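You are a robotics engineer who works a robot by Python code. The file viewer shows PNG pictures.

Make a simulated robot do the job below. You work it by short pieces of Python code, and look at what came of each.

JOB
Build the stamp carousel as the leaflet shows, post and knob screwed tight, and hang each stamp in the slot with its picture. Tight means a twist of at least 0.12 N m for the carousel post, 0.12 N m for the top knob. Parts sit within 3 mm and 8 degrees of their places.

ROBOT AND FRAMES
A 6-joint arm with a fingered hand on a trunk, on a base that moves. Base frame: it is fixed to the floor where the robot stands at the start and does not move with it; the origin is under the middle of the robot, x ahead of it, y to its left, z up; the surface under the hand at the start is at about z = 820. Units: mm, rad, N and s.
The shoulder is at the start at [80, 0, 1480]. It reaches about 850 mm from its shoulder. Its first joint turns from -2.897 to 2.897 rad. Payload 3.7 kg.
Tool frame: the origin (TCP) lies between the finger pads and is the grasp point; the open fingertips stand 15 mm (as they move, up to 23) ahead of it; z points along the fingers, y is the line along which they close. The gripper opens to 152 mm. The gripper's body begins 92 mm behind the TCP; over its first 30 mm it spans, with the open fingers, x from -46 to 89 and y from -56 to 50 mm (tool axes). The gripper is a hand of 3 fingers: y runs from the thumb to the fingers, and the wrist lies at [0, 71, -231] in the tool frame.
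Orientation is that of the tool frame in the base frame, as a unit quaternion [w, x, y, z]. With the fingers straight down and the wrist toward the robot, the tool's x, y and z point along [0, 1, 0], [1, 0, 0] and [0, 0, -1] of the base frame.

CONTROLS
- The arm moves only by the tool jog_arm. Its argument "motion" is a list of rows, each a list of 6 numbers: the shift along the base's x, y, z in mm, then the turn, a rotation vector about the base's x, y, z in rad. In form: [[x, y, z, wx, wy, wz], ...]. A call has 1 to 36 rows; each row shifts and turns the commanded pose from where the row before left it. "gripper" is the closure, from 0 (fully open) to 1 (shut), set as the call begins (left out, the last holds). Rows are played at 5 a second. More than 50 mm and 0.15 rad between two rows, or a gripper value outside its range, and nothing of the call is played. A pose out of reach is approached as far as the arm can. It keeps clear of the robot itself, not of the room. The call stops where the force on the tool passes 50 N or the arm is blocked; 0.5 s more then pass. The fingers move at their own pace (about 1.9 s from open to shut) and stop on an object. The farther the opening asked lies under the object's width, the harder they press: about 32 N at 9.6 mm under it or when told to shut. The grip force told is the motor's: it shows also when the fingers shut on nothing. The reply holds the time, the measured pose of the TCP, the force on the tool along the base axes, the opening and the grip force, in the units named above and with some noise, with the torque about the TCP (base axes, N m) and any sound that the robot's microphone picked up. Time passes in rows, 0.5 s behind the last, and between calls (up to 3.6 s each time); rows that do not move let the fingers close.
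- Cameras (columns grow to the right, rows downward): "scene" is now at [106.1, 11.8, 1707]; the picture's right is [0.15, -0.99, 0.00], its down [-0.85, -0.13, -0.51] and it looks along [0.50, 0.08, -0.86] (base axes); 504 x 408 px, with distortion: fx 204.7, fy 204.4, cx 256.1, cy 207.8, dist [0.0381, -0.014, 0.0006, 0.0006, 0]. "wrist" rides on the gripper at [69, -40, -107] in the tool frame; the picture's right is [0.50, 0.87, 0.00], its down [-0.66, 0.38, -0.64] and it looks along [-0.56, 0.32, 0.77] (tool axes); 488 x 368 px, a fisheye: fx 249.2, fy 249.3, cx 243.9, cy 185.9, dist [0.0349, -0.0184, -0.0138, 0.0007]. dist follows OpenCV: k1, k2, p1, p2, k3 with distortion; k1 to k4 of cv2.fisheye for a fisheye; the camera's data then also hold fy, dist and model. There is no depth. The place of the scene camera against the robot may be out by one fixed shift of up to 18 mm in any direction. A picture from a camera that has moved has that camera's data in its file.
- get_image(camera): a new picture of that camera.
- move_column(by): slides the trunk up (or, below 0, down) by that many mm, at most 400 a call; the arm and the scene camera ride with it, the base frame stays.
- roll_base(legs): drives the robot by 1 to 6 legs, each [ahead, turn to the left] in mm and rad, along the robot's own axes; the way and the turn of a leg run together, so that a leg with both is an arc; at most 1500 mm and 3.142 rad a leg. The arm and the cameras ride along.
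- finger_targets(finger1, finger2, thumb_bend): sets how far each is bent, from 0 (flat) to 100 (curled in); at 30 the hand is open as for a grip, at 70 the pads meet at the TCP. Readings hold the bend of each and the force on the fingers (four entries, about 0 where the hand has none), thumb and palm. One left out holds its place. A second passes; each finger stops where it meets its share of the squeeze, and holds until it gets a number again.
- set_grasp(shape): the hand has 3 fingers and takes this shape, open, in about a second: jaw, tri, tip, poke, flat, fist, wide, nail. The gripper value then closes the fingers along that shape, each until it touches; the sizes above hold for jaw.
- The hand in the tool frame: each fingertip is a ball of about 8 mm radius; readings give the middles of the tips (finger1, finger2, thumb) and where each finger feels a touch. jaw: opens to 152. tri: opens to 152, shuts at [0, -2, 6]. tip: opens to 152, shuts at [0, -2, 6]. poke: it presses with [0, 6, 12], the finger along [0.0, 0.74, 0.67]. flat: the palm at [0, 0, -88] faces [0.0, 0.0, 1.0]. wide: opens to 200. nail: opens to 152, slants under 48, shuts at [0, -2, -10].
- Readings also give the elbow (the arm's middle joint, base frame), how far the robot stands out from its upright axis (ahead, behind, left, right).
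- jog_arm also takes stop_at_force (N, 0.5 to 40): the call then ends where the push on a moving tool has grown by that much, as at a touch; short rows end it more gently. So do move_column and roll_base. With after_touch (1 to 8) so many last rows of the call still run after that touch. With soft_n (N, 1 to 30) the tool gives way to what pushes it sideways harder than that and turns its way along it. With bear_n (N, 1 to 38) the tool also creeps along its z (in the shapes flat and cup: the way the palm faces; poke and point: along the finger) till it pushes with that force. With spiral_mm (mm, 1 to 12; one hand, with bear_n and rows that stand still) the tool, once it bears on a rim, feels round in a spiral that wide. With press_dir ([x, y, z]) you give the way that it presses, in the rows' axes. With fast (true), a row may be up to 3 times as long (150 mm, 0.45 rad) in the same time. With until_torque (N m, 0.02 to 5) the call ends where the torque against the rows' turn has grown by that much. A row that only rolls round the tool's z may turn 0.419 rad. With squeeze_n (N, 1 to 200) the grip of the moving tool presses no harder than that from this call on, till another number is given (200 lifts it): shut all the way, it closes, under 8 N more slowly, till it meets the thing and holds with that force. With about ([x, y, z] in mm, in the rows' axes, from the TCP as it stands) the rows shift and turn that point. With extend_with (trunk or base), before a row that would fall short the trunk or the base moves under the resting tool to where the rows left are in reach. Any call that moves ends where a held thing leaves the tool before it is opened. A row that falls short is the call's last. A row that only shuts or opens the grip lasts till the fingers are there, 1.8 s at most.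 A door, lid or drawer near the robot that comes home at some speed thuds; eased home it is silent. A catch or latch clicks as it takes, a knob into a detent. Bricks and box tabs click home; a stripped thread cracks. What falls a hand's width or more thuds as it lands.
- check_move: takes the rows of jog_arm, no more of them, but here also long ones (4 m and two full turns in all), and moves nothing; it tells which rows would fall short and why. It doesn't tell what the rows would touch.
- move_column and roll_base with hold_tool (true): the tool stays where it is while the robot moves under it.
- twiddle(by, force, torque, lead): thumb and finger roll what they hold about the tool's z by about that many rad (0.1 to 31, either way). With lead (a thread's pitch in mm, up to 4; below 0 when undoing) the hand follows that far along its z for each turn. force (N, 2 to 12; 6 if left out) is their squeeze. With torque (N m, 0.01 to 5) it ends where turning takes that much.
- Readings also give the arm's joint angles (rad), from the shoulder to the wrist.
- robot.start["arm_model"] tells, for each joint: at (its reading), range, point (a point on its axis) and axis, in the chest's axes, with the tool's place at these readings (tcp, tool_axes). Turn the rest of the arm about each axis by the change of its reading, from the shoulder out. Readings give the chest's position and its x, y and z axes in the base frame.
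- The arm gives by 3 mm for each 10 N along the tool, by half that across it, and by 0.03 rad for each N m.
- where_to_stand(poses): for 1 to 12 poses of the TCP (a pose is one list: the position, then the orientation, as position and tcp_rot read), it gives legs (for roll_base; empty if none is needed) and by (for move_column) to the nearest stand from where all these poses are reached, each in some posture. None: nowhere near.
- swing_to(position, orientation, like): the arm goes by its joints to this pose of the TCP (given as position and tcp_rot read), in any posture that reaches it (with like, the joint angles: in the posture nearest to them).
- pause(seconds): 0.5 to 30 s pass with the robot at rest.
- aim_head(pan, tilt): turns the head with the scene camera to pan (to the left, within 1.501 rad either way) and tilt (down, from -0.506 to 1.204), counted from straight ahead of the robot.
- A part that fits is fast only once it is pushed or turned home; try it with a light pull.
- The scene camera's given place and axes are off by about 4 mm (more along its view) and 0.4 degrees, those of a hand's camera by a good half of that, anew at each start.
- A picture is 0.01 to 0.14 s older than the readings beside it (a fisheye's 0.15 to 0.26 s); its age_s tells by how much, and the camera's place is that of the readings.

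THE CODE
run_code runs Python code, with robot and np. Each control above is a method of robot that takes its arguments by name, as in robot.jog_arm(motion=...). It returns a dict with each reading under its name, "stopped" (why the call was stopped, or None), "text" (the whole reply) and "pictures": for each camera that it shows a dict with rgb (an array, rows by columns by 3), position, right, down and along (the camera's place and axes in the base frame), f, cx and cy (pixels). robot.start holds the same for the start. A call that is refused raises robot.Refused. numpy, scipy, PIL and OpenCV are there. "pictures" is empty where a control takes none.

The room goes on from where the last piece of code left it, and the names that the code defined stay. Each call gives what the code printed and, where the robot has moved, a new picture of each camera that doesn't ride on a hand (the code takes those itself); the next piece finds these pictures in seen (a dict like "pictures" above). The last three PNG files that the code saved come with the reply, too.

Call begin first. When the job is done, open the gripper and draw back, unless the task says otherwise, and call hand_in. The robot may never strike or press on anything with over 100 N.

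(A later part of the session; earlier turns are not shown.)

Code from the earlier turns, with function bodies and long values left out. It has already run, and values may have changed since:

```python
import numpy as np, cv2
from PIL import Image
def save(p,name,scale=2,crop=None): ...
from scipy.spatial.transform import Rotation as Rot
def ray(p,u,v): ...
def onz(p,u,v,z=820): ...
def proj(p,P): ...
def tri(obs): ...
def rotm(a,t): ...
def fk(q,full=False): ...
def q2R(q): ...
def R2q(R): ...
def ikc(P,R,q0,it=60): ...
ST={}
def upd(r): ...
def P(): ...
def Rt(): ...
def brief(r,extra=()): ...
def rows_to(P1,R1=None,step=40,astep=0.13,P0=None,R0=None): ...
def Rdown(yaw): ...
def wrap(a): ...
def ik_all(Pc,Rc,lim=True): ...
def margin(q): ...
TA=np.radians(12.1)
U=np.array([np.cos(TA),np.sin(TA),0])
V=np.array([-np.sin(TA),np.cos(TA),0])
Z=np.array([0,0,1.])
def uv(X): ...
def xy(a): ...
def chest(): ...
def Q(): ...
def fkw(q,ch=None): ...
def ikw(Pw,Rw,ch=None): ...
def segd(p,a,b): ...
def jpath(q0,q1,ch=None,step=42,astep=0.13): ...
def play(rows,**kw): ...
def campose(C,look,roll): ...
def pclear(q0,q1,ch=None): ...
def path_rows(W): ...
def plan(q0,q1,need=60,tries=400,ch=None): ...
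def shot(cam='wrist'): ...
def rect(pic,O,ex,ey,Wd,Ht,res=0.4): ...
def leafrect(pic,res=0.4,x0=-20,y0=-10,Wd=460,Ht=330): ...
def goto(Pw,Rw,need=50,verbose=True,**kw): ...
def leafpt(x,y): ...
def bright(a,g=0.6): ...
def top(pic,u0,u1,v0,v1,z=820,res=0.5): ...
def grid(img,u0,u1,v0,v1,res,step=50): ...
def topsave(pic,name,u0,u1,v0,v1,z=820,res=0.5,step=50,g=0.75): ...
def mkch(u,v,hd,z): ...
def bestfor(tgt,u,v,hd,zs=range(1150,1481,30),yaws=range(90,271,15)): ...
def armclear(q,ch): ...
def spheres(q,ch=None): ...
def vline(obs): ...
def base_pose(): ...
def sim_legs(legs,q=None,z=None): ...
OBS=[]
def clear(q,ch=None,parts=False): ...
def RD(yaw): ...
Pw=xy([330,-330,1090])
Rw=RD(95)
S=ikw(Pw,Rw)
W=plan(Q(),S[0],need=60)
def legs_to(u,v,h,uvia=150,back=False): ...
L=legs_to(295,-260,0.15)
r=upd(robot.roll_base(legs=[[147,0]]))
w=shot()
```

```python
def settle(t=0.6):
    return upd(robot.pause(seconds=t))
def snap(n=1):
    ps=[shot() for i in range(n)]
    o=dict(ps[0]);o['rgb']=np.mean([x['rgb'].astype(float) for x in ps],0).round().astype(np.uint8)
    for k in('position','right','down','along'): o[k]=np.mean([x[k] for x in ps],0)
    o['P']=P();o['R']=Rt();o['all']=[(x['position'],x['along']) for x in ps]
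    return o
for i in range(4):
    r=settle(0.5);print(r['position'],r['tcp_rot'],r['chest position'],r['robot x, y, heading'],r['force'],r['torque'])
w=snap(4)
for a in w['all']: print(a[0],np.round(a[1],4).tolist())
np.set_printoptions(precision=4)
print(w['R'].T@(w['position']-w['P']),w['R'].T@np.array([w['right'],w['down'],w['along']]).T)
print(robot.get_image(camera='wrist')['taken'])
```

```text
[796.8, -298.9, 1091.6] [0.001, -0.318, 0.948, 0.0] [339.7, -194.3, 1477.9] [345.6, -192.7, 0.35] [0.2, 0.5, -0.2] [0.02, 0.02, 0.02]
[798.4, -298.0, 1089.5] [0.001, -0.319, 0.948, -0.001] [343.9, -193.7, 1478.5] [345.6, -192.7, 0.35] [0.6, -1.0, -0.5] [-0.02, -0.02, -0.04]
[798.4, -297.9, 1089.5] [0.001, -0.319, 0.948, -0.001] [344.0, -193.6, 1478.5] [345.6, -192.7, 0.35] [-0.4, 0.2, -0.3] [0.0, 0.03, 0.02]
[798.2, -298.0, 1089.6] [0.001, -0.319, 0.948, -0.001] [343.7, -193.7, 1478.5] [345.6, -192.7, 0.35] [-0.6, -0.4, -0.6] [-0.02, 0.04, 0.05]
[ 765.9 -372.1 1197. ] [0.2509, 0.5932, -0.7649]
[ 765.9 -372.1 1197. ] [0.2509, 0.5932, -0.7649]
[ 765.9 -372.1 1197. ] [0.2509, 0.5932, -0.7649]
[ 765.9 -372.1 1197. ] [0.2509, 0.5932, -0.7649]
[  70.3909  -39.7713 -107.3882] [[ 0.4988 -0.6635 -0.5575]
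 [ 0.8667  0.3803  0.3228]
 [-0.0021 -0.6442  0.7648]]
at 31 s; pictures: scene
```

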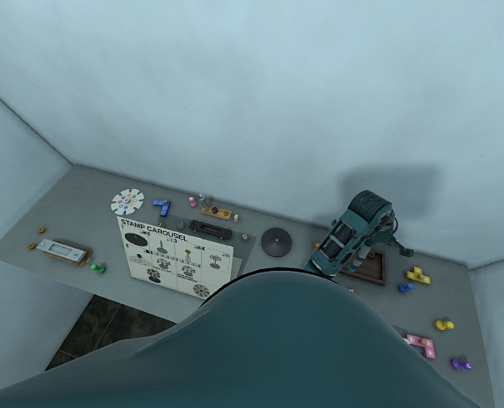

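```python
np.set_printoptions(precision=3)
a=shot();b=shot();print(np.abs(a['rgb'].astype(int)-b['rgb']).mean())
def lin(Puv,Rw=None,step=40,astep=0.13,check=True,verbose=False,minclear=5,**kw):
    Pw=xy(Puv);Rw=Rt() if Rw is None else Rw
    rows=rows_to(Pw,Rw,step,astep)
    if check:
        pp=P();RR=Rt();q=Q();mc=1e9
        for r_ in rows:
            pp=pp+r_[:3];RR=Rot.from_rotvec(r_[3:]).as_matrix()@RR
            S=ikw(pp,RR)
            if not S: raise RuntimeError('no IK at %s'%uv(pp))
            qn=min(S,key=lambda x:np.linalg.norm(x-q))
            if np.abs(qn-q).max()>0.7: raise RuntimeError('jump at %s %s %s'%(uv(pp),q,qn))
            q=qn;c=clear(q,parts=True)
            if check=='arm': c.pop('table')
            if min(c.values())<minclear: raise RuntimeError('not clear at %s %s'%(uv(pp),c))
    r=play(rows,**kw)
    if verbose: brief(r)
    return r
CAL=[]
for (u,v,z,yaw) in ((720,-330,1000,130),(750,-280,960,110),(750,-260,940,135),(740,-230,940,160),(690,-230,990,165),(700,-330,950,160),(680,-300,950,100),(720,-380,950,120)):
    lin([u,v,z],RD(yaw));settle(0.8);CAL.append(snap(3));print(uv(P()),Q())
def sheet(pics,name,cols=3,scale=1,g=0.75):
    ims=[cv2.resize(bright(x['rgb'] if isinstance(x,dict) else x,g),None,fx=scale,fy=scale,interpolation=cv2.INTER_CUBIC) for x in pics]
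    while len(ims)%cols: ims.append(np.zeros_like(ims[0]))
    Image.fromarray(np.vstack([np.hstack(ims[i:i+cols]) for i in range(0,len(ims),cols)])).save(name)
sheet(CAL,'a.png')
```

```text
1.4157738625564267
[ 719.485 -332.505 1000.3  ] [ 0.23   0.056  0.     2.004 -0.469 -1.531 -2.464]
[ 747.421 -279.482  961.8  ] [ 0.031  0.171  0.     1.698 -0.677 -1.644 -1.951]
[ 753.303 -258.244  938.5  ] [ 0.014  0.101  0.     1.709 -0.546 -1.372 -2.236]
[ 739.449 -231.751  941.   ] [-0.005  0.017  0.     1.813 -0.333 -1.213 -2.637]
[ 691.523 -228.226  991.4  ] [-0.017 -0.093  0.     2.131 -0.267 -1.391 -2.763]
[ 696.815 -329.485  948.9  ] [ 0.351 -0.096  0.     1.967 -0.099 -1.18  -2.997]
[ 681.005 -301.142  948.5  ] [ 0.075  0.002  0.     1.864 -0.707 -1.723 -1.847]
[ 721.423 -381.192  951.1  ] [ 0.363  0.073  0.     1.784 -0.499 -1.368 -2.339]
at 48 s; pictures: scene, a.png
```

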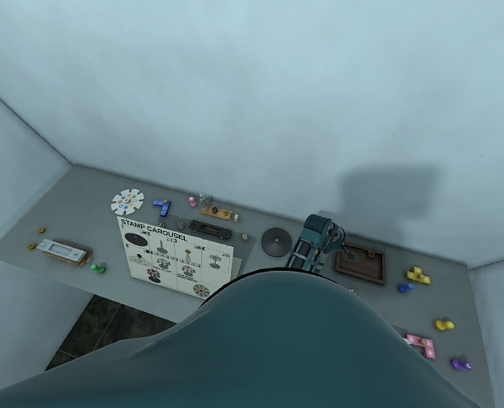

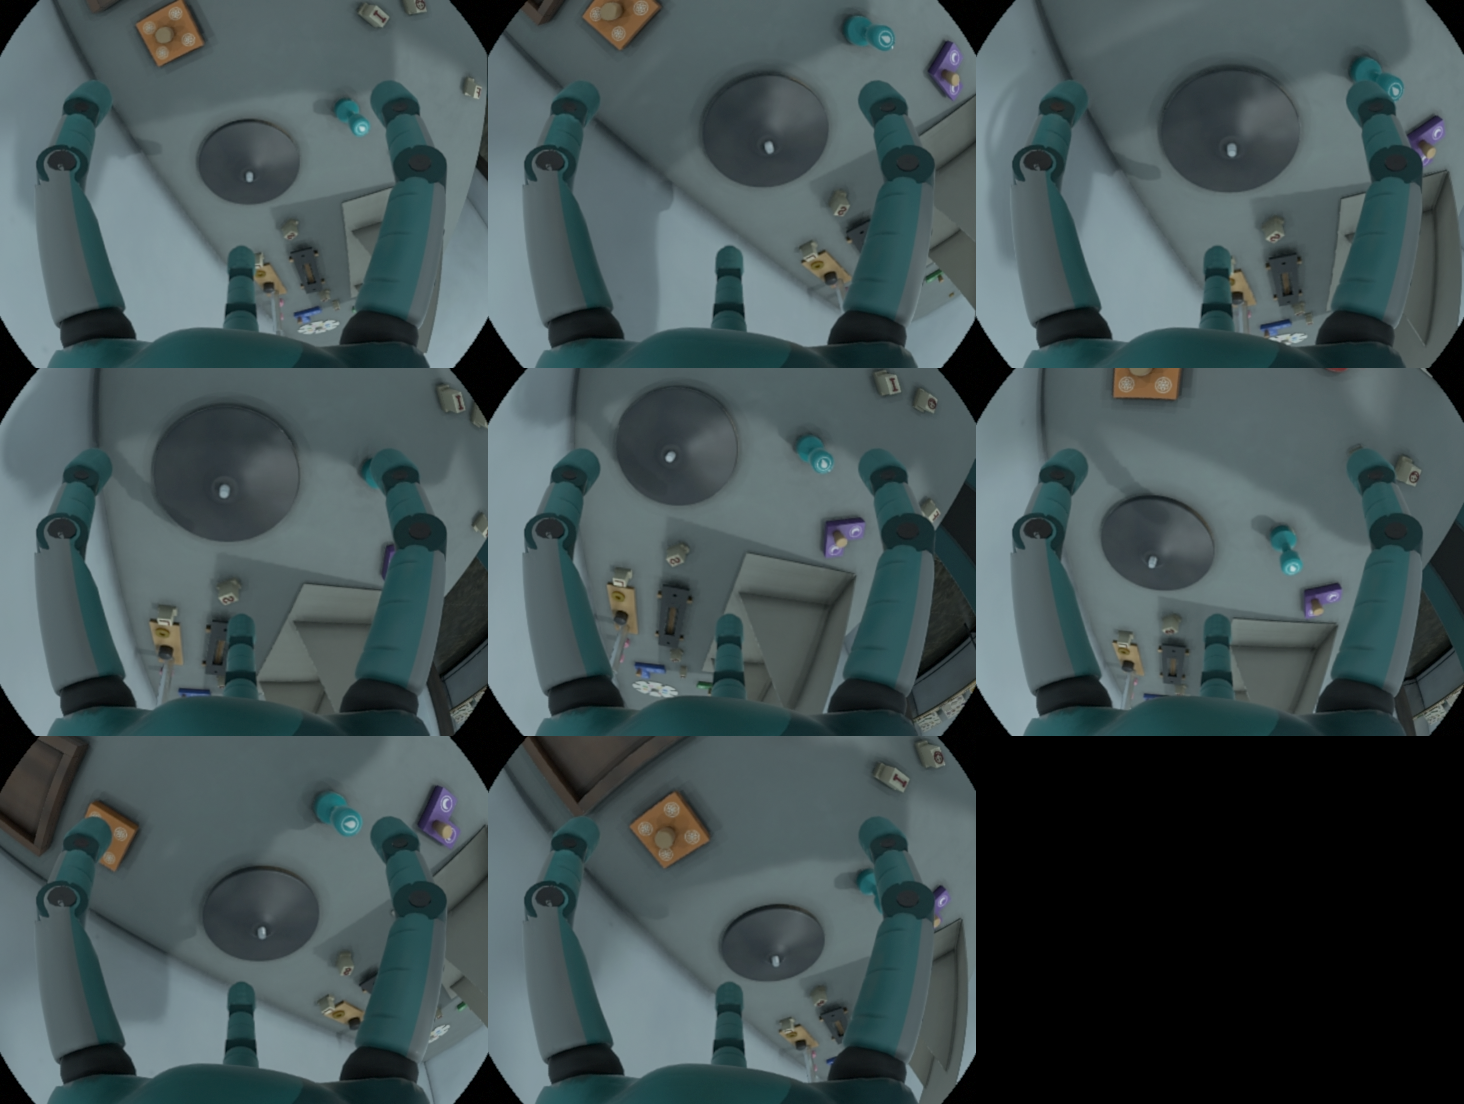

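```python
F0={'stud':{0:(249.5,178),1:(281,148),2:(255.5,151),3:(224.5,124),4:(182,89),5:(176,194),6:(262,197),7:(287,226)},
'teal':{0:(362,128),1:(398,39),2:(420,90),4:(335,96),5:(315,200),6:(350,88)},
'o1':{0:(191,41),1:(132,34),5:(187,17),7:(208,102),6:(127,96)},
'S':{0:(292,234),1:(354,211),2:(300,235),3:(229,229),4:(189,194),5:(195,261),6:(348,234)},
'pm':{1:(462,59),2:(459,133),4:(369,160),5:(359,228),6:(447,67),7:(455,162)},
'I':{0:(378,18),3:(459,37),4:(406,22),7:(412,48)}}
FX={}
for k,o in F0.items():
    X,e=tri([(CAL[i],*o[i]) for i in o]);FX[k]=X;print(k,uv(X),[x.tolist() for x in e])
def patch(pic,X,half=15,res=0.15):
    return rect(pic,X+U*half+V*half,-V,-U,2*half,2*half,res)
ims=[]
for k in FX:
    for i in range(8):
        im=patch(CAL[i],FX[k],14,0.16).copy() if i in F0[k] else np.zeros((175,175,3),np.uint8)
        cv2.drawMarker(im,(87,87),(255,255,0),cv2.MARKER_CROSS,9,1);ims.append(im)
sheet(ims,'a.png',8)
```

```text
stud [ 754.275 -214.32   850.888] [[0.5, -0.6], [-0.7, 0.9], [-0.2, -0.1], [-0.7, 0.4], [-0.5, -1.1], [1.0, -0.3], [0.6, 1.0], [0.5, -0.2]]
teal [ 610.73  -257.385  879.428] [[0.5, 0.5], [-1.2, 1.0], [-1.4, 1.3], [0.7, -1.4], [2.6, -0.5], [0.3, 1.2]]
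o1 [ 760.038 -394.531  836.588] [[-5.0, 2.5], [19.0, -19.6], [-4.6, 1.5], [-6.0, 3.5], [-5.0, 7.1]]
S [729.184 -67.896 844.203] [[0.5, 0.7], [-0.3, -1.3], [-0.7, 1.1], [0.0, 1.7], [-1.3, -2.1], [0.7, 0.4], [0.4, -0.9]]
pm [ 501.093 -175.888  833.397] [[3.0, -1.9], [1.3, -1.1], [-1.8, 1.8], [-1.2, -1.4], [-1.3, -0.4], [-1.2, 1.2]]
I [ 556.131 -362.798  847.039] [[3.1, 1.2], [-0.8, 0.8], [-1.8, -3.6], [0.6, -0.2]]
at 48 s; pictures: a.png
```

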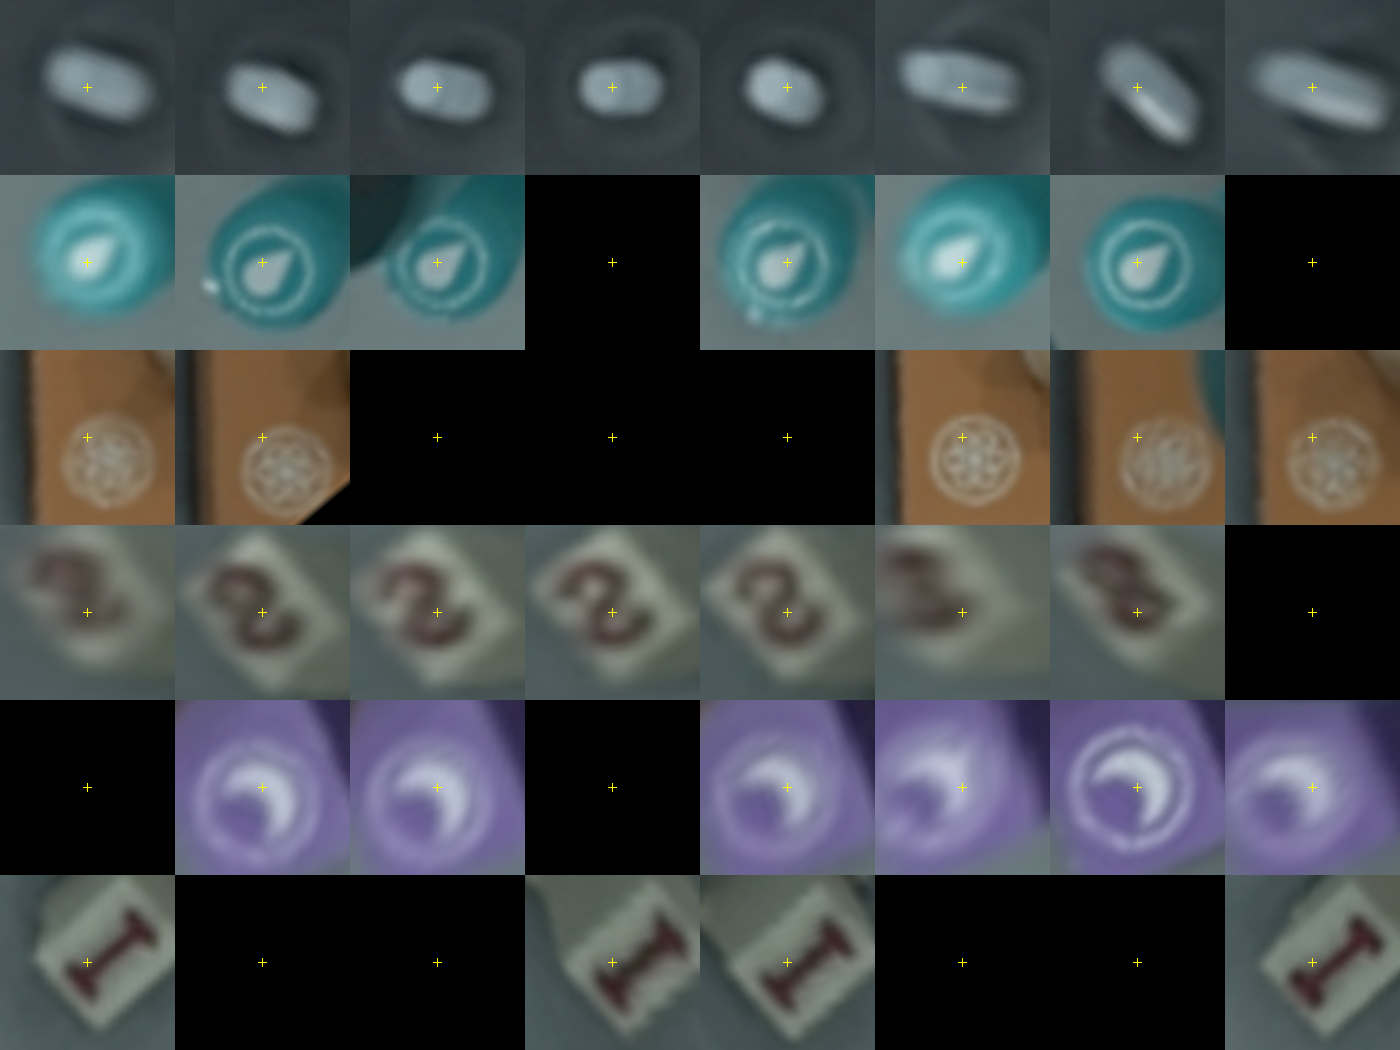

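```python
from scipy.optimize import least_squares
def ppt(X,x,y,half=14,res=0.16): return X+U*(half-y*res)+V*(half-x*res)
ref={'teal':(6,(94,90)),'o1':(5,(100,110)),'S':(3,(82,82)),'pm':(6,(82,88)),'I':(4,(106,92))}
def hp(a):
    g=cv2.cvtColor(a,cv2.COLOR_RGB2GRAY).astype(np.float32);return cv2.GaussianBlur(g,(0,0),3)-cv2.GaussianBlur(g,(0,0),20)
OB=[]
for k,(i0,c) in ref.items():
    Xc=ppt(FX[k],*c);FX[k]=Xc
    T=hp(patch(CAL[i0],Xc,16,0.16))[50:151,50:151]
    for i in F0[k]:
        m=cv2.matchTemplate(hp(patch(CAL[i],Xc,16,0.16)),T,cv2.TM_CCOEFF_NORMED)
        _,sc_,_,l=cv2.minMaxLoc(m);X=ppt(Xc,l[0]+50,l[1]+50,16)
        print(k,i,round(sc_,2),(np.array(l)-50)*0.16)
        if sc_>0.6: OB.append((k,i,proj(CAL[i],X)))
for i,c in {1:(75,88),2:(76,85),3:(81,87),4:(73,85),6:(77,67),0:(70,72)}.items(): OB.append(('stud',i,proj(CAL[i],ppt(FX['stud'],*c))))
def corr(pic,x):
    o=dict(pic);Rc=np.array([pic['right'],pic['down'],pic['along']]).T
    o['position']=pic['position']+Rc@x[:3];Rn=Rc@Rot.from_rotvec(x[3:6]).as_matrix()
    o['right'],o['down'],o['along']=Rn.T;return o
keys=list(FX)
def res(x):
    cs=[corr(c,x) for c in CAL];X=x[6:].reshape(-1,3)
    e=[(proj(cs[i],X[keys.index(k)])-m)/0.4 for k,i,m in OB]
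    return np.r_[np.ravel(e),x[:3]/2.5,x[3:6]/0.004]
x0=np.r_[np.zeros(6),np.ravel([FX[k] for k in keys])]
so=least_squares(res,x0,loss='soft_l1');print(so.x[:6],np.sqrt(np.mean(res(so.x)[:-6]**2))*0.4)
print(np.sqrt(np.diag(np.linalg.inv(so.jac.T@so.jac))))
for k,X in zip(keys,so.x[6:].reshape(-1,3)): print(k,uv(X))
for i in range(8): print(i,[(k,(e*0.4).round(1).tolist()) for (k,j,m),e in zip(OB,res(so.x)[:-6].reshape(-1,2)) if j==i])
```

```text
teal 0 0.93 [-0.32 -1.6 ]
teal 1 0.94 [-0.16  0.96]
teal 2 0.92 [-0.48 -0.32]
teal 4 0.95 [-2.08 -0.16]
teal 5 0.93 [-2.24 -1.6 ]
teal 6 1.0 [0. 0.]
o1 0 0.81 [1.44 0.32]
o1 1 0.65 [2.08 2.08]
o1 5 1.0 [0. 0.]
o1 7 0.78 [1.44 0.8 ]
o1 6 0.74 [2.72 0.64]
S 0 0.83 [-0.16 -2.08]
S 1 0.91 [-0.32  0.8 ]
S 2 0.94 [-1.12  0.16]
S 3 1.0 [0. 0.]
S 4 0.94 [-0.32 -0.16]
S 5 0.81 [-5.44 -2.24]
S 6 0.81 [-0.96 -2.56]
pm 1 0.96 [0.16 2.24]
pm 2 0.94 [-0.32  1.92]
pm 4 0.94 [-1.12  1.12]
pm 5 0.87 [-3.68 -0.16]
pm 6 1.0 [0. 0.]
pm 7 0.9 [-2.24  0.8 ]
I 0 0.99 [ 0.64 -1.6 ]
I 3 0.98 [ 1.28 -0.32]
I 4 1.0 [0. 0.]
I 7 0.96 [ 0.8  -0.32]
[ 1.409  1.522  0.996  0.003  0.005 -0.003] 0.419550203784769
[0.877 1.978 2.273 0.003 0.003 0.002 0.468 0.699 3.142 0.623 0.457 3.052 0.486 0.496 3.111 0.735 1.495 3.267 1.257 0.896 3.293 0.905 0.524 3.133]
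stud [ 751.667 -214.61   857.448]
teal [ 609.532 -257.268  880.95 ]
o1 [ 753.846 -395.828  838.81 ]
S [727.018 -72.487 850.099]
pm [ 501.693 -177.574  838.569]
I [ 555.593 -366.157  849.507]
0 [('teal', [0.6, 0.3]), ('o1', [0.3, 0.1]), ('S', [0.5, 0.2]), ('I', [0.6, -0.3]), ('stud', [0.6, -0.1])]
1 [('teal', [-0.7, 0.3]), ('o1', [-0.4, 0.2]), ('S', [-0.7, 0.1]), ('pm', [-0.4, 0.2]), ('stud', [-0.9, -0.2])]
2 [('teal', [0.2, 0.3]), ('S', [-0.0, 0.1]), ('pm', [0.0, 0.3]), ('stud', [0.2, 0.2])]
3 [('S', [0.2, 0.8]), ('I', [0.0, 0.7]), ('stud', [-0.0, 1.1])]
4 [('teal', [-0.4, -0.9]), ('S', [-0.5, -0.3]), ('pm', [-0.2, -0.3]), ('I', [-0.4, -0.7]), ('stud', [-0.6, -0.9])]
5 [('teal', [0.4, 0.1]), ('o1', [0.1, -0.3]), ('S', [0.4, -0.2]), ('pm', [0.7, 0.0])]
6 [('teal', [-0.0, -0.3]), ('o1', [0.1, -0.3]), ('S', [-0.1, -0.4]), ('pm', [0.1, -0.5]), ('stud', [0.0, -0.2])]
7 [('o1', [-0.1, 0.5]), ('pm', [-0.1, 0.3]), ('I', [-0.1, 0.1])]
at 48 s; pictures: none, as the robot has not moved
```

```python
CX=so.x[:6].copy()
_snap=snap
def snap(n=3): return corr(_snap(n),CX)
def jog(d=(0,0,0),w=(0,0,0),n=1,tail=0,**kw):
    row=[float(x) for x in np.r_[xy(d)/n,xy(w)/n]]
    return upd(robot.jog_arm(motion=[row]*n+[[0.]*6]*tail,**kw))
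lin([750,-300,960],RD(135));settle()
def rerr(R_): return uv(Rot.from_matrix(Rt()@R_.T).as_rotvec())
p0=uv(P());print(p0,rerr(RD(135)))
for d in ([0,0,0],[0,0,0],[1,0,0],[1,0,0],[1,0,0],[-1,0,0],[-1,0,0],[-1,0,0],[0,1,0],[0,1,0],[0,1,0],[0,-1,0],[0,-1,0],[0,-1,0],[0,0,-1],[0,0,-1],[0,0,-1],[0,0,1],[0,0,1],[0,0,1]):
    r=jog(d);print(d,uv(P())-p0,rerr(RD(135)),r['time_s'],r['chest position'])
```

```text
[ 749.758 -301.972  960.9  ] [ 0.005  0.004 -0.   ]
[0, 0, 0] [-0.098  0.021  0.   ] [ 0.005  0.004 -0.   ] 49.7 [342.2, -193.3, 1478.8]
[0, 0, 0] [-0.098  0.021 -0.1  ] [ 0.005  0.004 -0.   ] 50.0 [342.3, -193.3, 1478.8]
[1, 0, 0] [ 0.377  3.192 -1.7  ] [ 0.005  0.004 -0.   ] 50.5 [342.3, -193.3, 1478.8]
[1, 0, 0] [ 1.872  3.485 -1.   ] [ 0.005  0.004 -0.   ] 50.9 [342.2, -193.4, 1478.8]
[1, 0, 0] [ 2.668  4.337 -0.9  ] [ 0.005  0.004 -0.   ] 51.3 [342.2, -193.3, 1478.8]
[-1, 0, 0] [ 0.706  2.815 -0.8  ] [ 0.005  0.004 -0.   ] 51.8 [342.3, -193.3, 1478.8]
[-1, 0, 0] [ 0.007  4.805 -0.7  ] [ 0.005  0.004 -0.   ] 52.3 [342.3, -193.2, 1478.8]
[-1, 0, 0] [-0.111  4.728 -0.7  ] [ 0.005  0.004 -0.   ] 52.6 [342.2, -193.3, 1478.8]
[0, 1, 0] [-0.027  5.119 -2.2  ] [ 0.005  0.004 -0.   ] 53.0 [342.3, -193.3, 1478.8]
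[0, 1, 0] [-0.377  5.399 -0.7  ] [ 0.005  0.004 -0.   ] 53.4 [342.3, -193.3, 1478.8]
[0, 1, 0] [ 0.092  8.06  -1.5  ] [ 0.005  0.004 -0.   ] 53.8 [342.3, -193.3, 1478.8]
[0, -1, 0] [ 0.175  7.019 -0.1  ] [ 0.005  0.004 -0.   ] 54.3 [342.2, -193.3, 1478.8]
[0, -1, 0] [ 1.705  5.566 -1.3  ] [ 0.005  0.004 -0.   ] 54.8 [342.2, -193.3, 1478.8]
[0, -1, 0] [-0.111  3.297 -1.   ] [ 0.005  0.004 -0.   ] 55.2 [342.3, -193.3, 1478.8]
[0, 0, -1] [ 0.217  4.351 -2.2  ] [ 0.005  0.004 -0.   ] 55.6 [342.3, -193.3, 1478.8]
[0, 0, -1] [ 0.287  3.723 -2.1  ] [ 0.005  0.004 -0.   ] 56.1 [342.3, -193.3, 1478.8]
[0, 0, -1] [ 1.307  5.14  -3.9  ] [ 0.005  0.004 -0.   ] 56.6 [342.3, -193.3, 1478.8]
[0, 0, 1] [-0.181  3.925 -1.3  ] [ 0.005  0.004 -0.   ] 57.2 [342.3, -193.3, 1478.8]
[0, 0, 1] [-0.817  3.346 -0.8  ] [ 0.005  0.004 -0.   ] 57.5 [342.3, -193.3, 1478.8]
[0, 0, 1] [-1.131  3.311 -1.3  ] [ 0.005  0.004 -0.   ] 57.9 [342.3, -193.3, 1478.8]
at 58 s; pictures: scene
```

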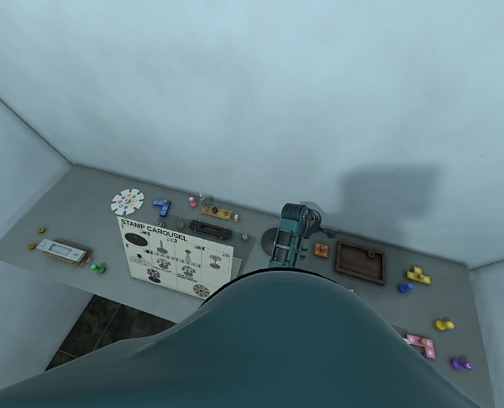

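```python
def studpix(pic):
    c=proj(pic,xy([752,-215,852]));x0,y0=int(c[0])-12,int(c[1])-14
    g=cv2.cvtColor(pic['rgb'],cv2.COLOR_RGB2GRAY)[y0:y0+29,x0:x0+25].astype(float);g=np.clip(g-np.median(g)-25,0,None)
    yy,xx=np.mgrid[:29,:25];return np.array([x0+(g*xx).sum()/g.sum(),y0+(g*yy).sum()/g.sum()])
for k,d in enumerate([0.3,-0.3,0.3,-0.3,0.05,-0.05,0.05,-0.05,0.3,-0.3,0,0]):
    jog([d,0,0]);settle(0.5);w=snap();c=studpix(w)
    print(d,'read',uv(P())-p0,'cam',uv(w['position']),'pix',c,'world',uv(onz(w,*c,852)))
```

```text
0.3 read [-0.915  3.367 -1.2  ] cam [ 726.888 -374.719 1067.03 ] pix [259.192 171.537] world [ 750.492 -214.602  852.   ]
-0.3 read [-0.915  3.367 -1.2  ] cam [ 726.791 -374.698 1067.03 ] pix [259.129 171.517] world [ 750.428 -214.62   852.   ]
0.3 read [-0.915  3.367 -1.2  ] cam [ 726.791 -374.698 1067.03 ] pix [259.144 171.509] world [ 750.41  -214.625  852.   ]
-0.3 read [-0.915  3.367 -1.2  ] cam [ 726.791 -374.698 1067.03 ] pix [259.144 171.516] world [ 750.406 -214.645  852.   ]
0.05 read [-0.915  3.367 -1.2  ] cam [ 726.791 -374.698 1067.03 ] pix [259.137 171.517] world [ 750.42  -214.619  852.   ]
-0.05 read [-0.915  3.367 -1.2  ] cam [ 726.791 -374.698 1067.03 ] pix [259.124 171.53 ] world [ 750.437 -214.604  852.   ]
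0.05 read [-0.915  3.367 -1.2  ] cam [ 726.791 -374.698 1067.03 ] pix [259.134 171.523] world [ 750.425 -214.612  852.   ]
-0.05 read [-0.915  3.367 -1.2  ] cam [ 726.791 -374.698 1067.03 ] pix [259.151 171.525] world [ 750.407 -214.604  852.   ]
0.3 read [-0.915  3.367 -1.2  ] cam [ 726.791 -374.698 1067.03 ] pix [259.14  171.523] world [ 750.418 -214.608  852.   ]
-0.3 read [-0.915  3.367 -1.2  ] cam [ 726.791 -374.698 1067.03 ] pix [259.128 171.529] world [ 750.432 -214.605  852.   ]
0 read [-0.915  3.367 -1.2  ] cam [ 726.791 -374.698 1067.03 ] pix [259.145 171.518] world [ 750.406 -214.642  852.   ]
0 read [-0.915  3.367 -1.2  ] cam [ 726.791 -374.698 1067.03 ] pix [259.133 171.519] world [ 750.424 -214.618  852.   ]
at 68 s; pictures: scene
```

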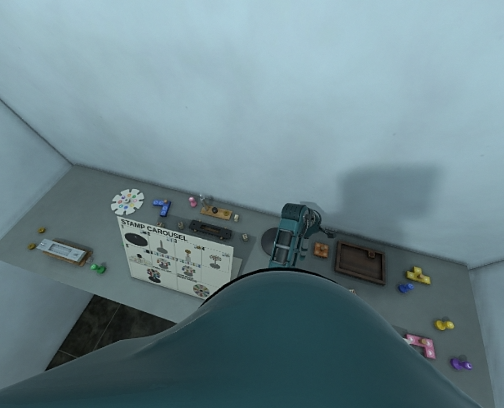

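```python
cm=np.zeros(3)
for d in ([0.6,0,0],[0.6,0,0],[-0.6,0,0],[-0.6,0,0],[1,0,0],[-1,0,0],[1,0,0],[-1,0,0],[0,2,0],[0,-2,0],[0,2,0],[0,-2,0],[0,-5,0],[0,5,0]):
    cm+=d;jog(d);a=uv(P())-p0;settle(0.5);w=snap(1);c=studpix(w)
    print(cm,'read',a,uv(P())-p0,'pix',c.round(2),'world',uv(onz(w,*c,852))[:2],Q())
```

```text
[0.6 0.  0. ] read [ 0.412  4.309 -1.2  ] [ 0.531  4.386 -1.1  ] pix [260.03 171.29] world [ 752.69  -215.607] [ 0.138  0.098  0.     1.792 -0.478 -1.384 -2.388]
[1.2 0.  0. ] read [ 0.531  4.386 -1.1  ] [ 0.51   4.288 -1.2  ] pix [260.   171.26] world [ 752.692 -215.65 ] [ 0.138  0.098  0.     1.792 -0.478 -1.384 -2.388]
[0.6 0.  0. ] read [ 0.51   4.288 -1.2  ] [ 0.51   4.288 -1.2  ] pix [260.01 171.29] world [ 752.693 -215.613] [ 0.138  0.098  0.     1.792 -0.478 -1.384 -2.388]
[0. 0. 0.] read [ 0.51   4.288 -1.1  ] [ 0.51   4.288 -1.1  ] pix [260.01 171.28] world [ 752.692 -215.62 ] [ 0.138  0.098  0.     1.792 -0.478 -1.384 -2.388]
[1. 0. 0.] read [ 0.51   4.288 -1.1  ] [ 0.51   4.288 -1.1  ] pix [260.02 171.29] world [ 752.681 -215.612] [ 0.138  0.098  0.     1.792 -0.478 -1.384 -2.388]
[0. 0. 0.] read [ 0.51   4.288 -1.1  ] [ 0.51   4.288 -1.1  ] pix [259.99 171.25] world [ 752.702 -215.665] [ 0.138  0.098  0.     1.792 -0.478 -1.384 -2.388]
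[1. 0. 0.] read [ 0.797  3.716 -0.7  ] [ 0.894  3.695 -0.7  ] pix [260.81 171.18] world [ 751.668 -215.093] [ 0.136  0.099  0.     1.789 -0.478 -1.384 -2.386]
[0. 0. 0.] read [-0.454  4.086 -1.   ] [-0.475  3.988 -1.1  ] pix [258.74 171.3 ] world [ 750.431 -213.106] [ 0.136  0.094  0.     1.796 -0.478 -1.386 -2.386]
[0. 2. 0.] read [ 0.741  6.796 -0.9  ] [ 0.818  6.677 -0.8  ] pix [259.14 169.83] world [ 751.332 -213.947] [ 0.131  0.096  0.     1.794 -0.482 -1.388 -2.381]
[0. 0. 0.] read [ 0.678  3.639 -1.4  ] [ 0.797  3.716 -1.4  ] pix [259.18 171.53] world [ 752.41  -215.045] [ 0.138  0.094  0.     1.794 -0.478 -1.384 -2.388]
[0. 2. 0.] read [-1.292  5.902 -1.3  ] [-1.313  5.804 -1.4  ] pix [258.19 170.28] world [ 751.04 -214.12] [ 0.131  0.093  0.     1.796 -0.48  -1.388 -2.382]
[0. 0. 0.] read [-0.705  4.344 -1.7  ] [-0.705  4.344 -1.7  ] pix [258.88 171.31] world [ 750.35  -213.796] [ 0.136  0.094  0.     1.794 -0.478 -1.384 -2.386]
[ 0. -5.  0.] read [-0.021 -1.53  -0.1  ] [-1.425 -0.922  0.7  ] pix [259.66 174.47] world [ 751.799 -215.002] [ 0.152  0.094  0.     1.799 -0.471 -1.381 -2.402]
[0. 0. 0.] read [-1.515  3.904  0.1  ] [-1.383  3.569  0.2  ] pix [259.36 171.38] world [ 751.922 -215.316] [ 0.138  0.096  0.     1.796 -0.476 -1.386 -2.389]
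at 81 s; pictures: scene
```

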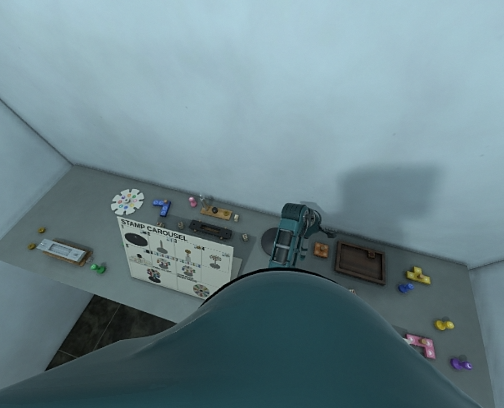

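```python
KF={'E':np.array(ST['position'],float),'v':0.64,'last':np.array(ST['position'],float)}
def kf(r,shift=None,reset=False):
    m=np.array(r['position'],float)
    if shift is not None and not reset:
        KF['E']=KF['E']+shift;L=np.linalg.norm(shift)
        if L>0: KF['v']+=0.08+(0.004*L)**2
    if reset or np.linalg.norm(m-KF['E'])>4.5: KF['E']=m.copy();KF['v']=0.64
    elif np.linalg.norm(m-KF['last'])>0.35:
        g=KF['v']/(KF['v']+0.64);KF['E']=KF['E']+g*(m-KF['E']);KF['v']*=1-g
    KF['last']=m
def upd(r,shift=None,reset=False):
    for k,v in r.items():
        if k not in('pictures','text'): ST[k]=v
    if 'position' in r: kf(r,shift,reset)
    return r
def P(): return KF['E'].copy()
def mv(rows,**kw):
    rows=[[float(x) for x in r_] for r_ in rows]
    r=robot.jog_arm(motion=rows,**kw)
    rs=bool(r['stopped']) or any(k in kw for k in('bear_n','soft_n','about'))
    upd(r,np.sum(np.array(rows)[:,:3],0),rs)
    for k in r:
        if 'sound' in k or 'heard' in k: print('SOUND',r[k])
    return r
def play(rows,**kw):
    for i in range(0,len(rows),36):
        r=mv(rows[i:i+36],**kw)
        if r['stopped']: print('STOPPED',r['stopped']);break
    return r
def jog(d=(0,0,0),w=(0,0,0),n=1,tail=0,**kw):
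    return mv([np.r_[xy(d)/n,xy(w)/n]]*n+[np.zeros(6)]*tail,**kw)
def snap(n=3):
    o=corr(_snap(n),CX);o['position']=o['position']+(KF['E']-KF['last']);return o
def grip(g,n=1,**kw): return mv([np.zeros(6)]*n,gripper=g,**kw)
ims=[]
for sh in ('tip','nail','tri'):
    r=upd(robot.set_grasp(shape=sh));print(sh,r['grip_width'],r['fingertips'],r['bend'])
    for g in (0.5,0.7,0.8,0.9,1.0):
        r=grip(g,2);print(g,r['grip_width'],r['fingertips'],r['bend'],r['grip_force'])
        if g in(0.7,0.9,1.0): ims.append(snap(1))
    grip(0.5)
sheet(ims,'a.png')
```

```text
tip 151.8 [[73.2, 42.4, 5.9], [-73.2, 41.4, 6.4], [0.2, -83.9, 6.4]] [30.0, 30.0, 30.0]
0.5 75.4 [[40.1, 22.4, 6.6], [-39.5, 22.7, 5.7], [-0.3, -46.4, 6.4]] [50.0, 50.0, 50.0] 0.2
0.7 45.6 [[25.6, 15.2, 6.1], [-25.6, 15.0, 5.7], [0.4, -30.8, 6.8]] [58.0, 58.0, 58.0] 0.0
0.8 30.0 [[19.8, 11.5, 6.1], [-18.8, 11.2, 6.5], [-0.2, -22.2, 5.7]] [63.0, 63.0, 62.0] 0.0
0.9 15.3 [[11.8, 7.1, 5.8], [-11.7, 7.1, 3.9], [0.2, -15.2, 4.8]] [68.0, 67.0, 66.0] 0.2
1.0 0.2 [[5.0, 3.2, 5.9], [-4.7, 2.7, 4.7], [0.3, -6.0, 5.2]] [71.0, 71.0, 71.0] 31.7
nail 142.3 [[71.5, 42.3, 5.9], [-73.0, 42.0, 5.9], [0.1, -83.9, 5.6]] [31.0, 30.0, 33.0]
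0.5 73.8 [[37.7, 21.9, 6.1], [-38.7, 22.6, 5.9], [0.8, -46.3, 6.2]] [51.0, 51.0, 50.0] 0.0
0.7 47.6 [[27.1, 14.8, -9.8], [-26.9, 16.0, -10.0], [0.0, -32.0, -9.8]] [62.0, 62.0, 48.0] 0.1
0.8 27.8 [[19.2, 11.5, -11.4], [-19.3, 10.6, -10.4], [-0.1, -23.4, -9.4]] [69.0, 69.0, 54.0] 0.0
0.9 14.6 [[13.4, 7.6, -9.9], [-12.2, 8.0, -10.8], [-0.1, -16.3, -9.4]] [72.0, 72.0, 58.0] 0.1
1.0 0.0 [[5.7, 3.5, -10.0], [-6.1, 2.9, -9.8], [0.3, -5.2, -11.0]] [76.0, 76.0, 89.0] 32.1
tri 144.9 [[71.6, 41.2, 7.0], [-71.8, 41.2, 6.9], [-0.4, -83.3, 6.8]] [30.0, 30.0, 32.0]
0.5 75.5 [[39.1, 23.0, 5.7], [-38.9, 23.0, 5.6], [0.3, -46.5, 6.1]] [50.0, 50.0, 50.0] 0.1
0.7 44.8 [[27.2, 14.3, 5.5], [-26.0, 15.5, 5.7], [-0.1, -30.9, 6.2]] [58.0, 58.0, 58.0] 0.1
0.8 30.6 [[19.7, 11.7, 6.0], [-19.6, 12.3, 6.0], [0.4, -23.7, 6.4]] [62.0, 62.0, 62.0] 0.0
0.9 16.4 [[11.9, 7.1, 4.5], [-13.1, 6.4, 5.0], [0.3, -14.7, 4.7]] [68.0, 67.0, 66.0] 0.1
1.0 0.0 [[5.2, 2.0, 5.5], [-5.1, 2.7, 6.0], [-0.3, -5.5, 5.6]] [71.0, 71.0, 70.0] 32.1
at 109 s; pictures: scene, a.png
```

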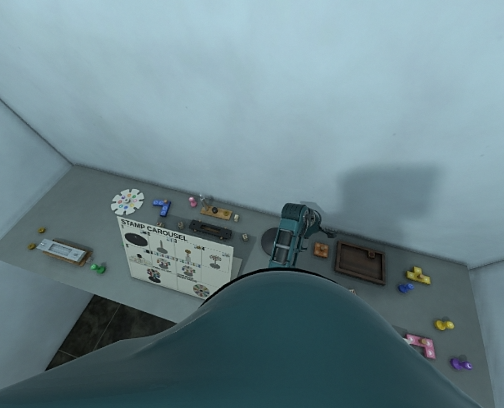

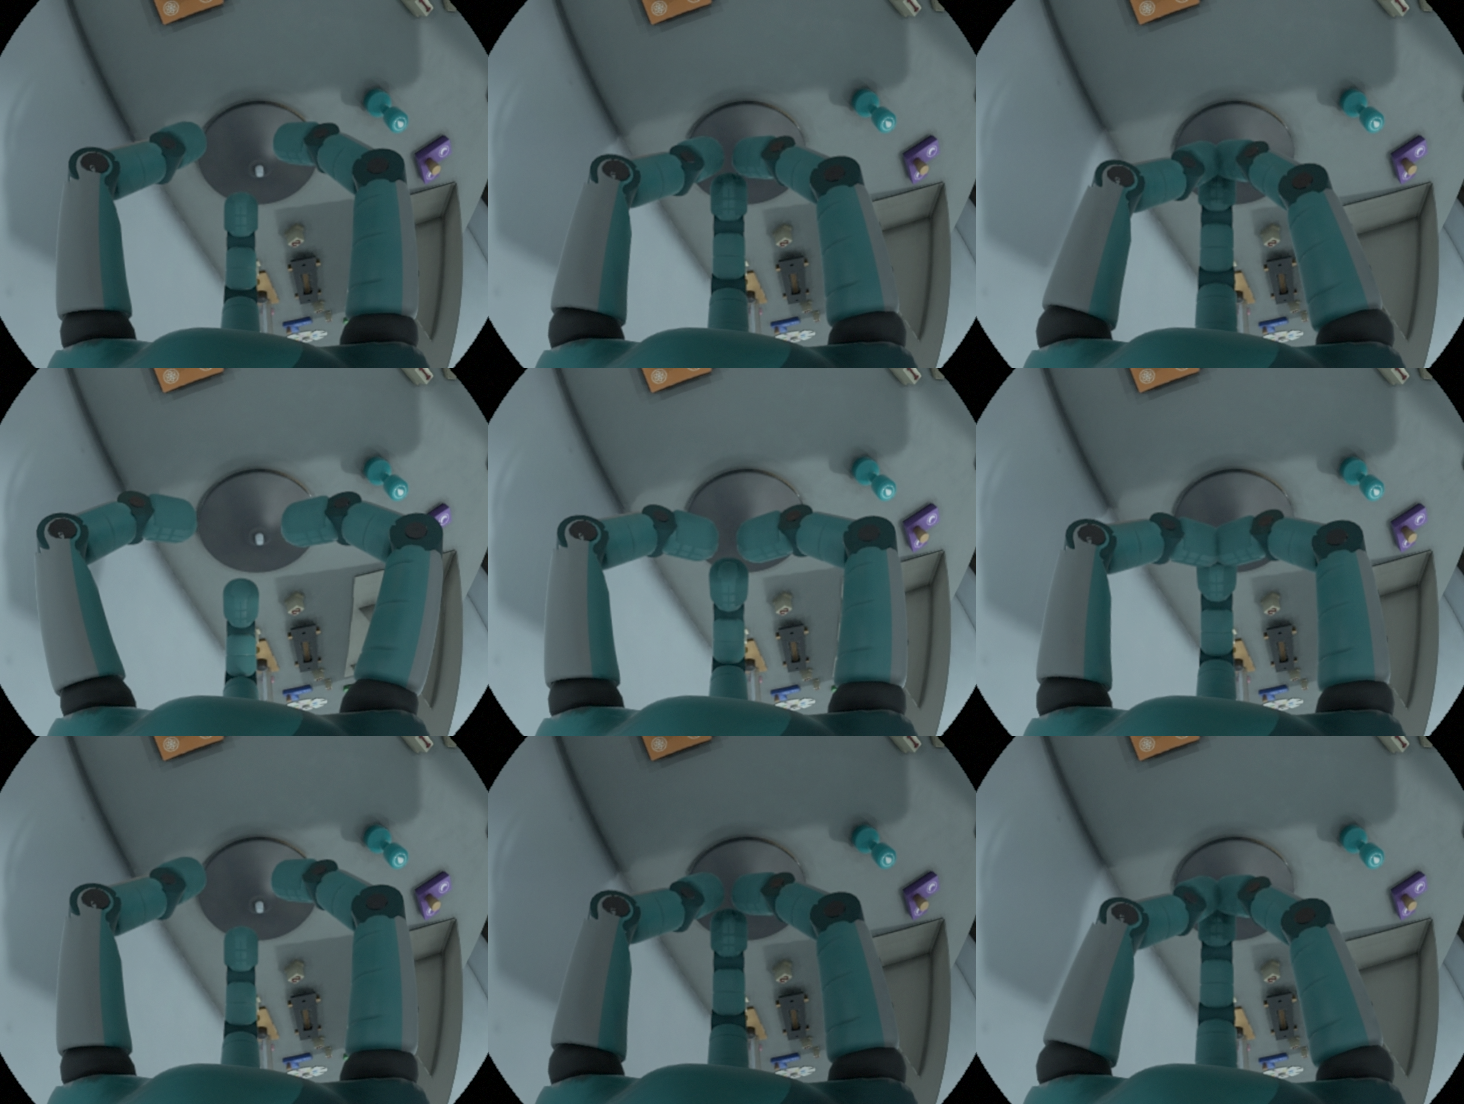

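```python
def toolcam(pic):
    o=dict(pic);R_=pic['R']
    o['position']=R_.T@(pic['position']-pic['P'])
    for k in('right','down','along'): o[k]=R_.T@pic[k]
    return o
TC=toolcam(ims[0]);print(TC['position'],TC['along'])
def thumbpt(u,v,x=8):
    d=ray(TC,u,v);return TC['position']+d*(x-TC['position'][0])/d[0]
for n,pts in {'open':[(62,160),(81,107)],'tip.7':[(92,162),(175,146)],'tip.9':[(122,173),(210,158)],'nail.7':[(62,160),(133,131)],'nail.9':[(95,162),(172,149)]}.items():
    print(n,[thumbpt(*a).round() for a in pts])
r=upd(robot.set_grasp(shape='tip'));grip(0.6,1)
for tg,yaw in (([800,60,1010],150),([810,150,1000],150),([820,150,940],150),([820,150,940],165),([820,45,845],150),([820,45,845],180),([820,103,860],165)):
    for z in (1480,1440,1400):
        c,Rc=chest();ch=(np.array([c[0],c[1],z]),Rc)
        print(tg,yaw,z,[(q.round(2).tolist(),round(armclear(q,ch))) for q in ikw(xy(tg),RD(yaw),ch) if abs(q[0])<2 and q[5]<0])
```

```text
[  68.241  -39.9   -106.058] [-0.553  0.325  0.767]
open [array([  8., -72., -50.]), array([  8., -83., -18.])]
tip.7 [array([  8., -63., -45.]), array([  8., -38., -16.])]
tip.9 [array([  8., -52., -44.]), array([  8., -22., -14.])]
nail.7 [array([  8., -72., -50.]), array([  8., -57., -19.])]
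nail.9 [array([  8., -62., -45.]), array([  8., -39., -19.])]
[800, 60, 1010] 150 1480 [([-0.62, 0.67, 0.0, 1.06, -0.66, -1.51, -1.9], 65)]
[800, 60, 1010] 150 1440 [([-0.62, 0.68, 0.0, 1.19, -0.66, -1.62, -1.98], 60)]
[800, 60, 1010] 150 1400 [([-0.62, 0.71, 0.0, 1.28, -0.67, -1.72, -2.06], 28)]
[810, 150, 1000] 150 1480 []
[810, 150, 1000] 150 1440 []
[810, 150, 1000] 150 1400 [([-0.72, 1.04, 0.0, 0.56, -0.69, -1.47, -1.74], 55)]
[820, 150, 940] 150 1480 []
[820, 150, 940] 150 1440 []
[820, 150, 940] 150 1400 []
[820, 150, 940] 165 1480 []
[820, 150, 940] 165 1440 []
[820, 150, 940] 165 1400 []
[820, 45, 845] 150 1480 []
[820, 45, 845] 150 1440 []
[820, 45, 845] 150 1400 [([-0.57, 0.79, 0.0, 0.49, -0.73, -1.13, -1.64], 36)]
[820, 45, 845] 180 1480 []
[820, 45, 845] 180 1440 [([-0.53, 0.69, 0.0, 0.52, -0.63, -0.74, -2.1], 41)]
[820, 45, 845] 180 1400 [([-0.53, 0.6, 0.0, 0.87, -0.51, -0.95, -2.29], -5)]
[820, 103, 860] 165 1480 []
[820, 103, 860] 165 1440 []
[820, 103, 860] 165 1400 []
at 113 s; pictures: scene
```

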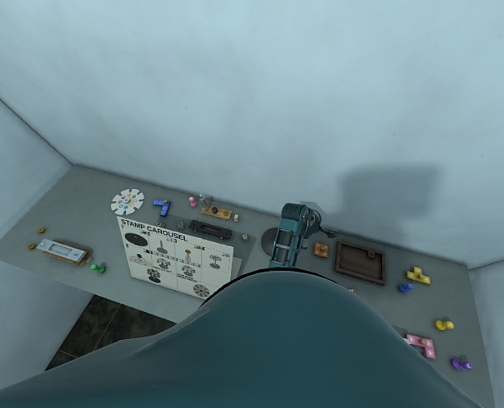

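```python
def leafarm(q,ch):
    S=spheres(q,ch)[:13];X=uv(S[:,:3]);r_=S[:,3];p2=X[:,[0,2]]
    dl=np.minimum(segd(p2,np.array([435,820.]),np.array([590,1082.])),segd(p2,np.array([590,1082.]),np.array([600,820.])))
    dv=np.maximum(np.maximum(-106-X[:,1],X[:,1]-320),0)
    return (np.hypot(dl,dv)-r_).min()
def bestfor(tgt,u,v,hd,zs=range(1240,1481,10),yaws=(135,150,165,175)):
    b=(-1e9,)
    for z in zs:
        ch=mkch(u,v,hd,z)
        for yaw in yaws:
            for q in ikw(xy(tgt),RD(yaw),ch):
                if abs(q[0])>1.9 or q[5]>0 or q[6]>0: continue
                sc=min(leafarm(q,ch),margin(q)*100)
                if sc>b[0]: b=(round(sc),z,yaw,round(q[3],2))
    return b
for u,hd in ((291,0.14),(330,0.14),(310,0.3),(345,0.0)):
  for v in (-300,-260,-200,-140,-60):
      print(u,v,hd,'washer',bestfor([820,50,835],u,v,hd),'knob',bestfor([820,105,855],u,v,hd),'post',bestfor([820,155,930],u,v,hd))
```

```text
291 -300 0.14 washer (27, 1370, 165, np.float64(0.41)) knob (18, 1330, 175, np.float64(0.47)) post (38, 1290, 175, np.float64(0.48))
291 -260 0.14 washer (36, 1410, 165, np.float64(0.44)) knob (36, 1370, 165, np.float64(0.43)) post (57, 1370, 175, np.float64(0.61))
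291 -200 0.14 washer (37, 1450, 165, np.float64(0.55)) knob (47, 1430, 165, np.float64(0.51)) post (72, 1440, 175, np.float64(0.76))
291 -140 0.14 washer (44, 1470, 150, np.float64(0.53)) knob (47, 1480, 175, np.float64(0.59)) post (78, 1480, 165, np.float64(0.81))
291 -60 0.14 washer (42, 1480, 135, np.float64(0.64)) knob (56, 1480, 135, np.float64(0.59)) post (63, 1480, 135, np.float64(0.93))
330 -300 0.14 washer (38, 1410, 165, np.float64(0.47)) knob (36, 1380, 175, np.float64(0.49)) post (54, 1360, 175, np.float64(0.57))
330 -260 0.14 washer (41, 1460, 175, np.float64(0.45)) knob (45, 1410, 165, np.float64(0.52)) post (64, 1420, 175, np.float64(0.67))
330 -200 0.14 washer (49, 1470, 150, np.float64(0.52)) knob (50, 1460, 165, np.float64(0.62)) post (76, 1480, 175, np.float64(0.8))
330 -140 0.14 washer (48, 1480, 135, np.float64(0.63)) knob (53, 1470, 135, np.float64(0.57)) post (68, 1480, 150, np.float64(0.93))
330 -60 0.14 washer (17, 1480, 135, np.float64(0.95)) knob (32, 1480, 135, np.float64(0.92)) post (49, 1480, 135, np.float64(1.16))
310 -300 0.3 washer (33, 1400, 165, np.float64(0.46)) knob (33, 1370, 175, np.float64(0.48)) post (52, 1350, 175, np.float64(0.56))
310 -260 0.3 washer (39, 1450, 175, np.float64(0.42)) knob (41, 1420, 175, np.float64(0.44)) post (63, 1410, 175, np.float64(0.66))
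310 -200 0.3 washer (45, 1460, 150, np.float64(0.49)) knob (46, 1470, 175, np.float64(0.5)) post (75, 1470, 175, np.float64(0.79))
310 -140 0.3 washer (46, 1470, 135, np.float64(0.59)) knob (51, 1480, 150, np.float64(0.54)) post (74, 1480, 150, np.float64(0.86))
310 -60 0.3 washer (26, 1480, 135, np.float64(0.83)) knob (40, 1480, 135, np.float64(0.81)) post (58, 1480, 135, np.float64(1.08))
345 -300 0.0 washer (39, 1430, 175, np.float64(0.43)) knob (33, 1370, 165, np.float64(0.37)) post (54, 1360, 175, np.float64(0.58))
345 -260 0.0 washer (49, 1460, 175, np.float64(0.52)) knob (47, 1430, 175, np.float64(0.51)) post (65, 1420, 175, np.float64(0.69))
345 -200 0.0 washer (48, 1470, 150, np.float64(0.6)) knob (55, 1480, 175, np.float64(0.58)) post (79, 1480, 175, np.float64(0.82))
345 -140 0.0 washer (43, 1480, 135, np.float64(0.71)) knob (59, 1470, 135, np.float64(0.64)) post (65, 1480, 150, np.float64(0.96))
345 -60 0.0 washer (14, 1480, 135, np.float64(1.01)) knob (29, 1480, 135, np.float64(0.98)) post (43, 1480, 135, np.float64(1.19))
at 113 s; pictures: none, as the robot has not moved
```

```python
lin([720,-400,1070],RD(125))
def drive(legs,force=False):
    e,wst,col=sim_legs(legs);print('legs',np.round(legs,2).tolist(),'->',e,wst,'col',col)
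    assert force or (min(v_ for k,v_ in wst.items() if k!='self')>35 and col>20)
    r=upd(robot.roll_base(legs=[[float(a),float(b)] for a,b in legs]),reset=True)
    if r['stopped']: print('STOPPED',r['stopped'])
    r=upd(robot.pause(seconds=2.0),reset=True);print('base',np.round(base_pose(),2),'tcp',uv(P()));return r
drive([(-60,0),(0,-0.75),(-135,0),(0,0.72)])
u,v,h=base_pose();drive([((305-u)/np.cos(h),0)])
```

```text
legs [[-60.0, 0.0], [0.0, -0.75], [-135.0, 0.0], [0.0, 0.72]] -> [ 123.97 -191.58    0.11] {'back': 146, 'side': 306, 'table': 231, 'leaf': 151, 'self': 89} col 71
base [ 121.96 -194.89    0.12] tcp [ 546.4   -340.807 1067.8  ]
legs [[184.4, 0.0]] -> [ 305.   -172.54    0.12] {'back': 119, 'side': 625, 'table': 232, 'leaf': 94, 'self': 89} col 69
base [ 307.41 -171.86    0.12] tcp [ 731.737 -315.904 1067.6  ]
at 126 s; pictures: scene
```

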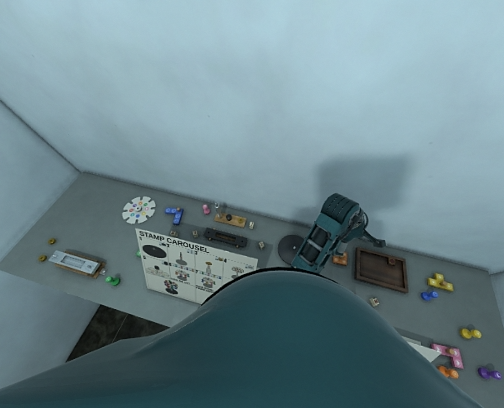

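```python
def spheres(q,ch=None):
    Pw,Rw,pts=fkw(q,ch);S=[];w=ST['grip_width']
    for a,b,r_,n in ((pts[1],pts[2],62,5),(pts[2],pts[4],46,5),(pts[4],pts[5],42,3)):
        for t in np.linspace(0,1,n): S.append(np.r_[a+(b-a)*t,r_])
    rk=min(74,(47 if ST['shape']!='nail' else 57)+0.35*w);H=[([0,0,-115],50),([69,-40,-107],26),([0,20,-170],40)]
    for a in np.radians([30,150,270]):
        d=np.array([np.cos(a),np.sin(a),0]);H+=[(d*(w/2+8)+[0,0,6],9),(d*rk+[0,0,-46],14)]
    for o,r_ in H: S.append(np.r_[Pw+Rw@np.array(o,float),r_])
    return np.array(S)
PB=[]
for tg,yaw in (([770,-200,1020],140),([795,-40,1000],150),([800,40,980],150),([800,100,1005],160),([815,140,1005],135)):
    lin(tg,RD(yaw),minclear=15);settle(0.6);PB.append(snap());print(uv(P()),Q(),clear(Q(),parts=True),ST['chest position'])
sheet(PB[1:],'a.png',2,1.6)
```

```text
[ 769.053 -200.015 1020.304] [ 0.103  0.15   0.     1.962 -0.438 -1.552 -2.543] {'back': 70.4, 'side': 754.3, 'table': 184.8, 'leaf': 73.1, 'self': 90.4} [336.5, -103.5, 1477.9]
[ 795.435  -40.413 1000.642] [-0.298  0.278  0.     1.703 -0.546 -1.532 -2.299] {'back': 36.2, 'side': 835.9, 'table': 165.7, 'leaf': 53.8, 'self': 135.5} [336.6, -103.4, 1477.9]
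[800.582  39.681 980.375] [-0.466  0.389  0.     1.447 -0.611 -1.494 -2.094] {'back': 31.7, 'side': 835.8, 'table': 144.3, 'leaf': 54.0, 'self': 169.8} [336.5, -103.5, 1477.9]
[ 799.732   99.858 1003.765] [-0.571  0.48   0.     1.381 -0.599 -1.482 -2.162] {'back': 27.9, 'side': 835.8, 'table': 167.2, 'leaf': 62.0, 'self': 192.6} [336.5, -103.5, 1477.9]
[ 815.529  139.913 1004.853] [-0.627  0.723  0.     0.941 -0.702 -1.614 -1.656] {'back': 27.2, 'side': 799.3, 'table': 169.1, 'leaf': 102.3, 'self': 255.1} [336.5, -103.3, 1477.9]
at 135 s; pictures: scene, a.png
```

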